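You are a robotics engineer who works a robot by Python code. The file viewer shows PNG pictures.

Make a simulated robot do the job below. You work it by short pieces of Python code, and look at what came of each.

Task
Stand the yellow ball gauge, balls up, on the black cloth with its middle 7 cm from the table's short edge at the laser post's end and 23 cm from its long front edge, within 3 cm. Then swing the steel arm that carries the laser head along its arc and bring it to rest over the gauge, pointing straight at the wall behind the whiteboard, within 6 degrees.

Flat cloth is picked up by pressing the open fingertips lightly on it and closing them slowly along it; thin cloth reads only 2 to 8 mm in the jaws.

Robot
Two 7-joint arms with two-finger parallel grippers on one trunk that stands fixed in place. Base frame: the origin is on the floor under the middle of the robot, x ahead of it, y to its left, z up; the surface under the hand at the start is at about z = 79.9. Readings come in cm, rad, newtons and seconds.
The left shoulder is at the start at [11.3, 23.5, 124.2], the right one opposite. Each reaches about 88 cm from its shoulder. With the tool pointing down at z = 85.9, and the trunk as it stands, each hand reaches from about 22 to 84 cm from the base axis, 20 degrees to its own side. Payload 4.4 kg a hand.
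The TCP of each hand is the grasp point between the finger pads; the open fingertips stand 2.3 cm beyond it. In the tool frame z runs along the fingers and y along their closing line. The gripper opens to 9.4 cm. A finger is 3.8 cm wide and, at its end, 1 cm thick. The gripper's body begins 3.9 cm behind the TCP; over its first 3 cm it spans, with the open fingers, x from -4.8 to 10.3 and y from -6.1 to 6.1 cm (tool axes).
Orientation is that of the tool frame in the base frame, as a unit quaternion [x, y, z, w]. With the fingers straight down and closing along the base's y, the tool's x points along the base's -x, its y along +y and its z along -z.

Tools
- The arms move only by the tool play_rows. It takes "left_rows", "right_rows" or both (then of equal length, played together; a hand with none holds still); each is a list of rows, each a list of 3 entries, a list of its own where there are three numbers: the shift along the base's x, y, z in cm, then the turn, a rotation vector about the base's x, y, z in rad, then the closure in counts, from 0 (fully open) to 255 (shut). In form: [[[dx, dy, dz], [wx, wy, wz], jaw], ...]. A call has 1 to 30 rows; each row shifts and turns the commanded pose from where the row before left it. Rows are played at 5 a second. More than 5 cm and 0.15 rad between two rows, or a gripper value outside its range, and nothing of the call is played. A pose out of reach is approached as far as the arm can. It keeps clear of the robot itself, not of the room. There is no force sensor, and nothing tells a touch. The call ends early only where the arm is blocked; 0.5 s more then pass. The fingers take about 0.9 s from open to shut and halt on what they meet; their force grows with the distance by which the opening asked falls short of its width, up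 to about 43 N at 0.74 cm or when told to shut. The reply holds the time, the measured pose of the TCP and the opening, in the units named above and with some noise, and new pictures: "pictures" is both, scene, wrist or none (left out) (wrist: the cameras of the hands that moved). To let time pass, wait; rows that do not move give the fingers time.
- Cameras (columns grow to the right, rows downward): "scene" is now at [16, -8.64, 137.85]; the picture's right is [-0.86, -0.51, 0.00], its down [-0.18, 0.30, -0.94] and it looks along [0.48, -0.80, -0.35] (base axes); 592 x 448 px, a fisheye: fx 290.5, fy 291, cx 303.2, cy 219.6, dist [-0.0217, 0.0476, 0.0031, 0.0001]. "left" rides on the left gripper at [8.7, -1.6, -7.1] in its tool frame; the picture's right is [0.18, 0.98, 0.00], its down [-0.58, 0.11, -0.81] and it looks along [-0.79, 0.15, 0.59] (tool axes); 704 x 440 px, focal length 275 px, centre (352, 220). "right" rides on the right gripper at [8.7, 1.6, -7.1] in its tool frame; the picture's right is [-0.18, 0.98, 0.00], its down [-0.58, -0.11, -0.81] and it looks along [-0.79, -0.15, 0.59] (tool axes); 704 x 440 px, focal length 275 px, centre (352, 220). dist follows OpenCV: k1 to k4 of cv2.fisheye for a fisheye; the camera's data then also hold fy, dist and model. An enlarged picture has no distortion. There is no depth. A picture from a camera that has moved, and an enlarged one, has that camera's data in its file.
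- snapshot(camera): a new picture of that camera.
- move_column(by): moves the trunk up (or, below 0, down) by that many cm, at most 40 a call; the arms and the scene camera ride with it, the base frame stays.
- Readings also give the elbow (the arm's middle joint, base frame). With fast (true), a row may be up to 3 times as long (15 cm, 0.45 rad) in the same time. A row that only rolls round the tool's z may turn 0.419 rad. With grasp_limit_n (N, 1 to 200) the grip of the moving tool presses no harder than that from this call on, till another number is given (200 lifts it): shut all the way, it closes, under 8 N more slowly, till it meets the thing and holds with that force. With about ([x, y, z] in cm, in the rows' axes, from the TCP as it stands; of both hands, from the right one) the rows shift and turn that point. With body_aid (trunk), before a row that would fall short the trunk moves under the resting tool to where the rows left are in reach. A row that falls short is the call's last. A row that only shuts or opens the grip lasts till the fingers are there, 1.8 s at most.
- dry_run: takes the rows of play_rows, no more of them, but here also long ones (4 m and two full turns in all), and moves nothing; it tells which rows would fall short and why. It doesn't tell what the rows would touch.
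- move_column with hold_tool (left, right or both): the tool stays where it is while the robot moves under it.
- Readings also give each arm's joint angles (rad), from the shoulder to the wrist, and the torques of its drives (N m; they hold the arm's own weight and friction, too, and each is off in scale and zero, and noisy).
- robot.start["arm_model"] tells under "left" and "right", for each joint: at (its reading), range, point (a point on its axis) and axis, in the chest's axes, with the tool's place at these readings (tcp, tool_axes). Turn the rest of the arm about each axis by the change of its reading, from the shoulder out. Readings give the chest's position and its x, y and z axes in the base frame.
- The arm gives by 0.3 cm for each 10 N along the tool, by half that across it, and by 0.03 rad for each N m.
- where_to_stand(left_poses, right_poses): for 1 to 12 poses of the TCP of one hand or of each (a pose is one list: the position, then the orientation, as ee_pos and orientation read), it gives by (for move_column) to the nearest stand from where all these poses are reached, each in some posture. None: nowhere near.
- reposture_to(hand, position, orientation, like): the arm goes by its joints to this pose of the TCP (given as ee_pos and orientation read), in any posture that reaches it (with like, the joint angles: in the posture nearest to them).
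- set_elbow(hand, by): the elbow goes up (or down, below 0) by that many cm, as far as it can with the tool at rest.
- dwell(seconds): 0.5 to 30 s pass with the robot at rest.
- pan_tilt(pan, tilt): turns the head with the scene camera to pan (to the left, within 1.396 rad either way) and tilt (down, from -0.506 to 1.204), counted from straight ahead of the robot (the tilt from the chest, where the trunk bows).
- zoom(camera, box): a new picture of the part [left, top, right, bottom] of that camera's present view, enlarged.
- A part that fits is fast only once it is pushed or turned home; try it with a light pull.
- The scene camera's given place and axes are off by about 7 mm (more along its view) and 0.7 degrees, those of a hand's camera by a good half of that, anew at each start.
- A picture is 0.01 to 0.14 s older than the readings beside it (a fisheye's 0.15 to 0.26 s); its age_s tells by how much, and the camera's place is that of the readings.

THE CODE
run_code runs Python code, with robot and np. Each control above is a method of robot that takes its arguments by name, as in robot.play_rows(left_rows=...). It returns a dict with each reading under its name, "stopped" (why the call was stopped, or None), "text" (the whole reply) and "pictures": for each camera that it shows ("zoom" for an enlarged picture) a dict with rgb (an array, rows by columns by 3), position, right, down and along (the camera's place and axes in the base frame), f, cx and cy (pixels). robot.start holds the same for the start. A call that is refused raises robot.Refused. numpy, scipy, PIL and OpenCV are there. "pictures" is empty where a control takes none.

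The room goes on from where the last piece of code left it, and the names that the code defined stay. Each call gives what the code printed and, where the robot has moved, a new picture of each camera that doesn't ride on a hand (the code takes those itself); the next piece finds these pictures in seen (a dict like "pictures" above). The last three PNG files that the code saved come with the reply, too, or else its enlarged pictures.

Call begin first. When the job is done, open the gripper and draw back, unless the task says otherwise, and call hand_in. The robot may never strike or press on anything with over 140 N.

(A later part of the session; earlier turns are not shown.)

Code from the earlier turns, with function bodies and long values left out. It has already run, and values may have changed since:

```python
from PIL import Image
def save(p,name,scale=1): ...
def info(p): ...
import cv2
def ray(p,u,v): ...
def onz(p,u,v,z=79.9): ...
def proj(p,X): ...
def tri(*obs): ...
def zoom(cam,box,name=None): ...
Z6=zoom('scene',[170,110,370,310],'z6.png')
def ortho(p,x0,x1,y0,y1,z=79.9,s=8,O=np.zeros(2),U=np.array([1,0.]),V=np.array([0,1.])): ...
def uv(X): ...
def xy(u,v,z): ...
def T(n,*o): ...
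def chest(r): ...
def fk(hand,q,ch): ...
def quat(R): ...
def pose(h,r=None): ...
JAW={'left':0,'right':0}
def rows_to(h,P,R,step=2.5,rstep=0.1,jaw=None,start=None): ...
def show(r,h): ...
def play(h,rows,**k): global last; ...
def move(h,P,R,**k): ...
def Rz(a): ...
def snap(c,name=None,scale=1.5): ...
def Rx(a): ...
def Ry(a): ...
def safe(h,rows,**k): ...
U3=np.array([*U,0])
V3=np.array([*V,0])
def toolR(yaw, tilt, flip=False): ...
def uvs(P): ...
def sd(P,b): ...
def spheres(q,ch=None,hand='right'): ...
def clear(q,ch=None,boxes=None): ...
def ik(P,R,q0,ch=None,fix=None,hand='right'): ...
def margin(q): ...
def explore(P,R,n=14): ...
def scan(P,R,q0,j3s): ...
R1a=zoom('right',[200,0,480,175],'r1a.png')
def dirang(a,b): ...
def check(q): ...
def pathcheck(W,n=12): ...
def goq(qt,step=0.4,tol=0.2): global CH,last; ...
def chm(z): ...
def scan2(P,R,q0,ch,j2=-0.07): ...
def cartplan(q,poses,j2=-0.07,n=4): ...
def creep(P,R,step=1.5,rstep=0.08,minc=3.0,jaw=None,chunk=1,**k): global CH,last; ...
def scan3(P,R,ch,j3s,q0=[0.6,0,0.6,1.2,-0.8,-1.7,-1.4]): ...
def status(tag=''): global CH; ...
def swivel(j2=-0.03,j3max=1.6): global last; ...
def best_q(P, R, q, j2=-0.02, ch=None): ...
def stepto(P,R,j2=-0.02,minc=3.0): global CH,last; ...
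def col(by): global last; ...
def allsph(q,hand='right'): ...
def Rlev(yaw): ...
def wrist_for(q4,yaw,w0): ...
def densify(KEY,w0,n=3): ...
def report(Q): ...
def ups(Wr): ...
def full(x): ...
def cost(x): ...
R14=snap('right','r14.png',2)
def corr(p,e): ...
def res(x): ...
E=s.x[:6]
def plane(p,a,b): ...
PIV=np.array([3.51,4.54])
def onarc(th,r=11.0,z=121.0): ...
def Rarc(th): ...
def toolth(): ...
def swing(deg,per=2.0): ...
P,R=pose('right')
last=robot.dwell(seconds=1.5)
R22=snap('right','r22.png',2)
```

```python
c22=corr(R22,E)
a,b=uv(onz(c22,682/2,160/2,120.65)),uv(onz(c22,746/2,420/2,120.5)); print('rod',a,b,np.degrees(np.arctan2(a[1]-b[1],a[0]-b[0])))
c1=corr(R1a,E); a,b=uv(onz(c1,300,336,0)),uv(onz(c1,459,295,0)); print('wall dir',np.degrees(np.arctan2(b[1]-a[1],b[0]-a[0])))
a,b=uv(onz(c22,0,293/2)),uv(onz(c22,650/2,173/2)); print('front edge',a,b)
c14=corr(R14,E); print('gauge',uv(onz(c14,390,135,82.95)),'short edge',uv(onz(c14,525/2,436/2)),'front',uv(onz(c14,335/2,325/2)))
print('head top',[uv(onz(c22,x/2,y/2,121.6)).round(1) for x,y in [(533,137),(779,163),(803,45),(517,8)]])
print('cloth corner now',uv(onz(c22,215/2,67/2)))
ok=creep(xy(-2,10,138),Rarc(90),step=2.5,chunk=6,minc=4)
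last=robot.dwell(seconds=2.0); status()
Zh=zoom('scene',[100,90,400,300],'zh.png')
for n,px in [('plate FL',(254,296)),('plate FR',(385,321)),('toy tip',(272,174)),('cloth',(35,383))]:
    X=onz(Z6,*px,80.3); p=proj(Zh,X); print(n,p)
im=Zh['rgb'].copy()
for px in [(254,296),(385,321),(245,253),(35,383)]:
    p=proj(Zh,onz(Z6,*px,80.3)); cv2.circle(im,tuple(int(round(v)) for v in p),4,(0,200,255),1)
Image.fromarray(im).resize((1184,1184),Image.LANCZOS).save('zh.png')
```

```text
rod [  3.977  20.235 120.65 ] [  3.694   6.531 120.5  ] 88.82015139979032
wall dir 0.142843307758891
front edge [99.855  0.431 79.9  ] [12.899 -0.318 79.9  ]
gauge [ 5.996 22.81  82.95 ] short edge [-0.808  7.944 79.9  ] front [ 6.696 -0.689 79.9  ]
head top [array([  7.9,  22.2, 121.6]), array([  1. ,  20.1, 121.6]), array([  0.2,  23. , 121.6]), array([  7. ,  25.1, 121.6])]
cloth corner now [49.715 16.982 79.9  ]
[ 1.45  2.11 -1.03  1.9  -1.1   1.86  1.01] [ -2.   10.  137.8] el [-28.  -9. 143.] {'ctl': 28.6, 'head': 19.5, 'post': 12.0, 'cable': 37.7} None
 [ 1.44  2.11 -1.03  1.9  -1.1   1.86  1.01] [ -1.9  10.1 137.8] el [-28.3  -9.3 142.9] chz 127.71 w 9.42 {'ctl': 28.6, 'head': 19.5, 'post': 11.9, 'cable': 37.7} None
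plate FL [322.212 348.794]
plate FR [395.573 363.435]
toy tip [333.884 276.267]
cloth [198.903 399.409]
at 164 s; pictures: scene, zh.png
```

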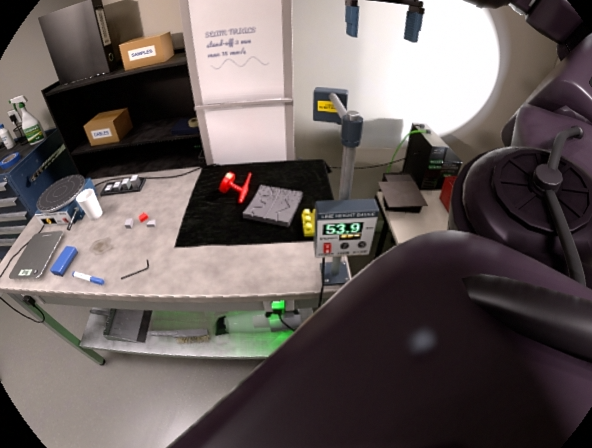

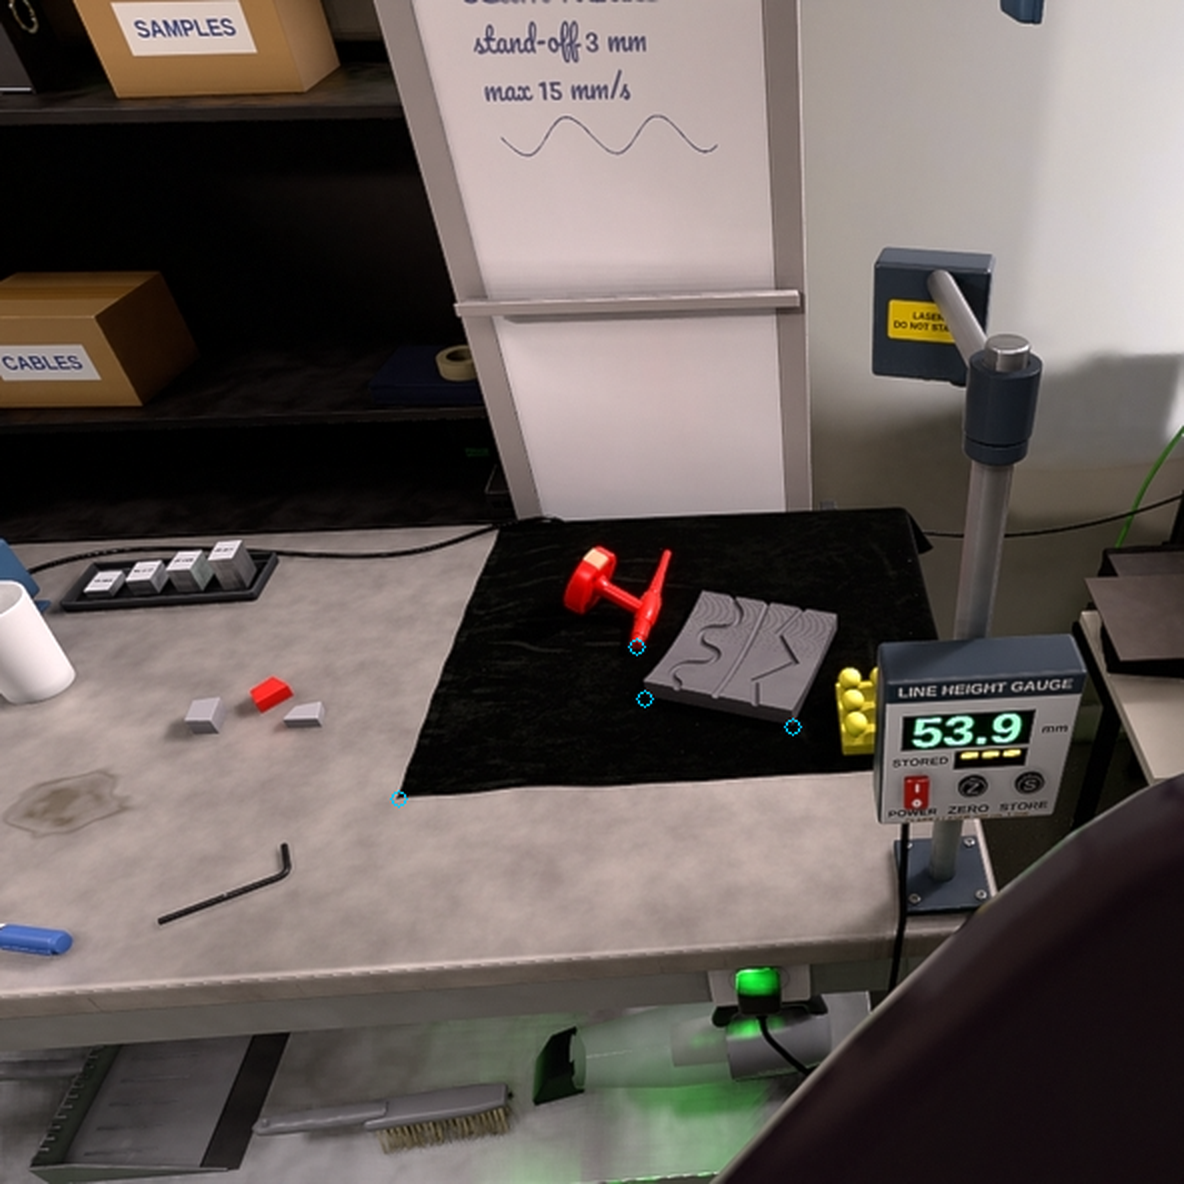

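Request:
hand_in()

```text
Handed in.
```

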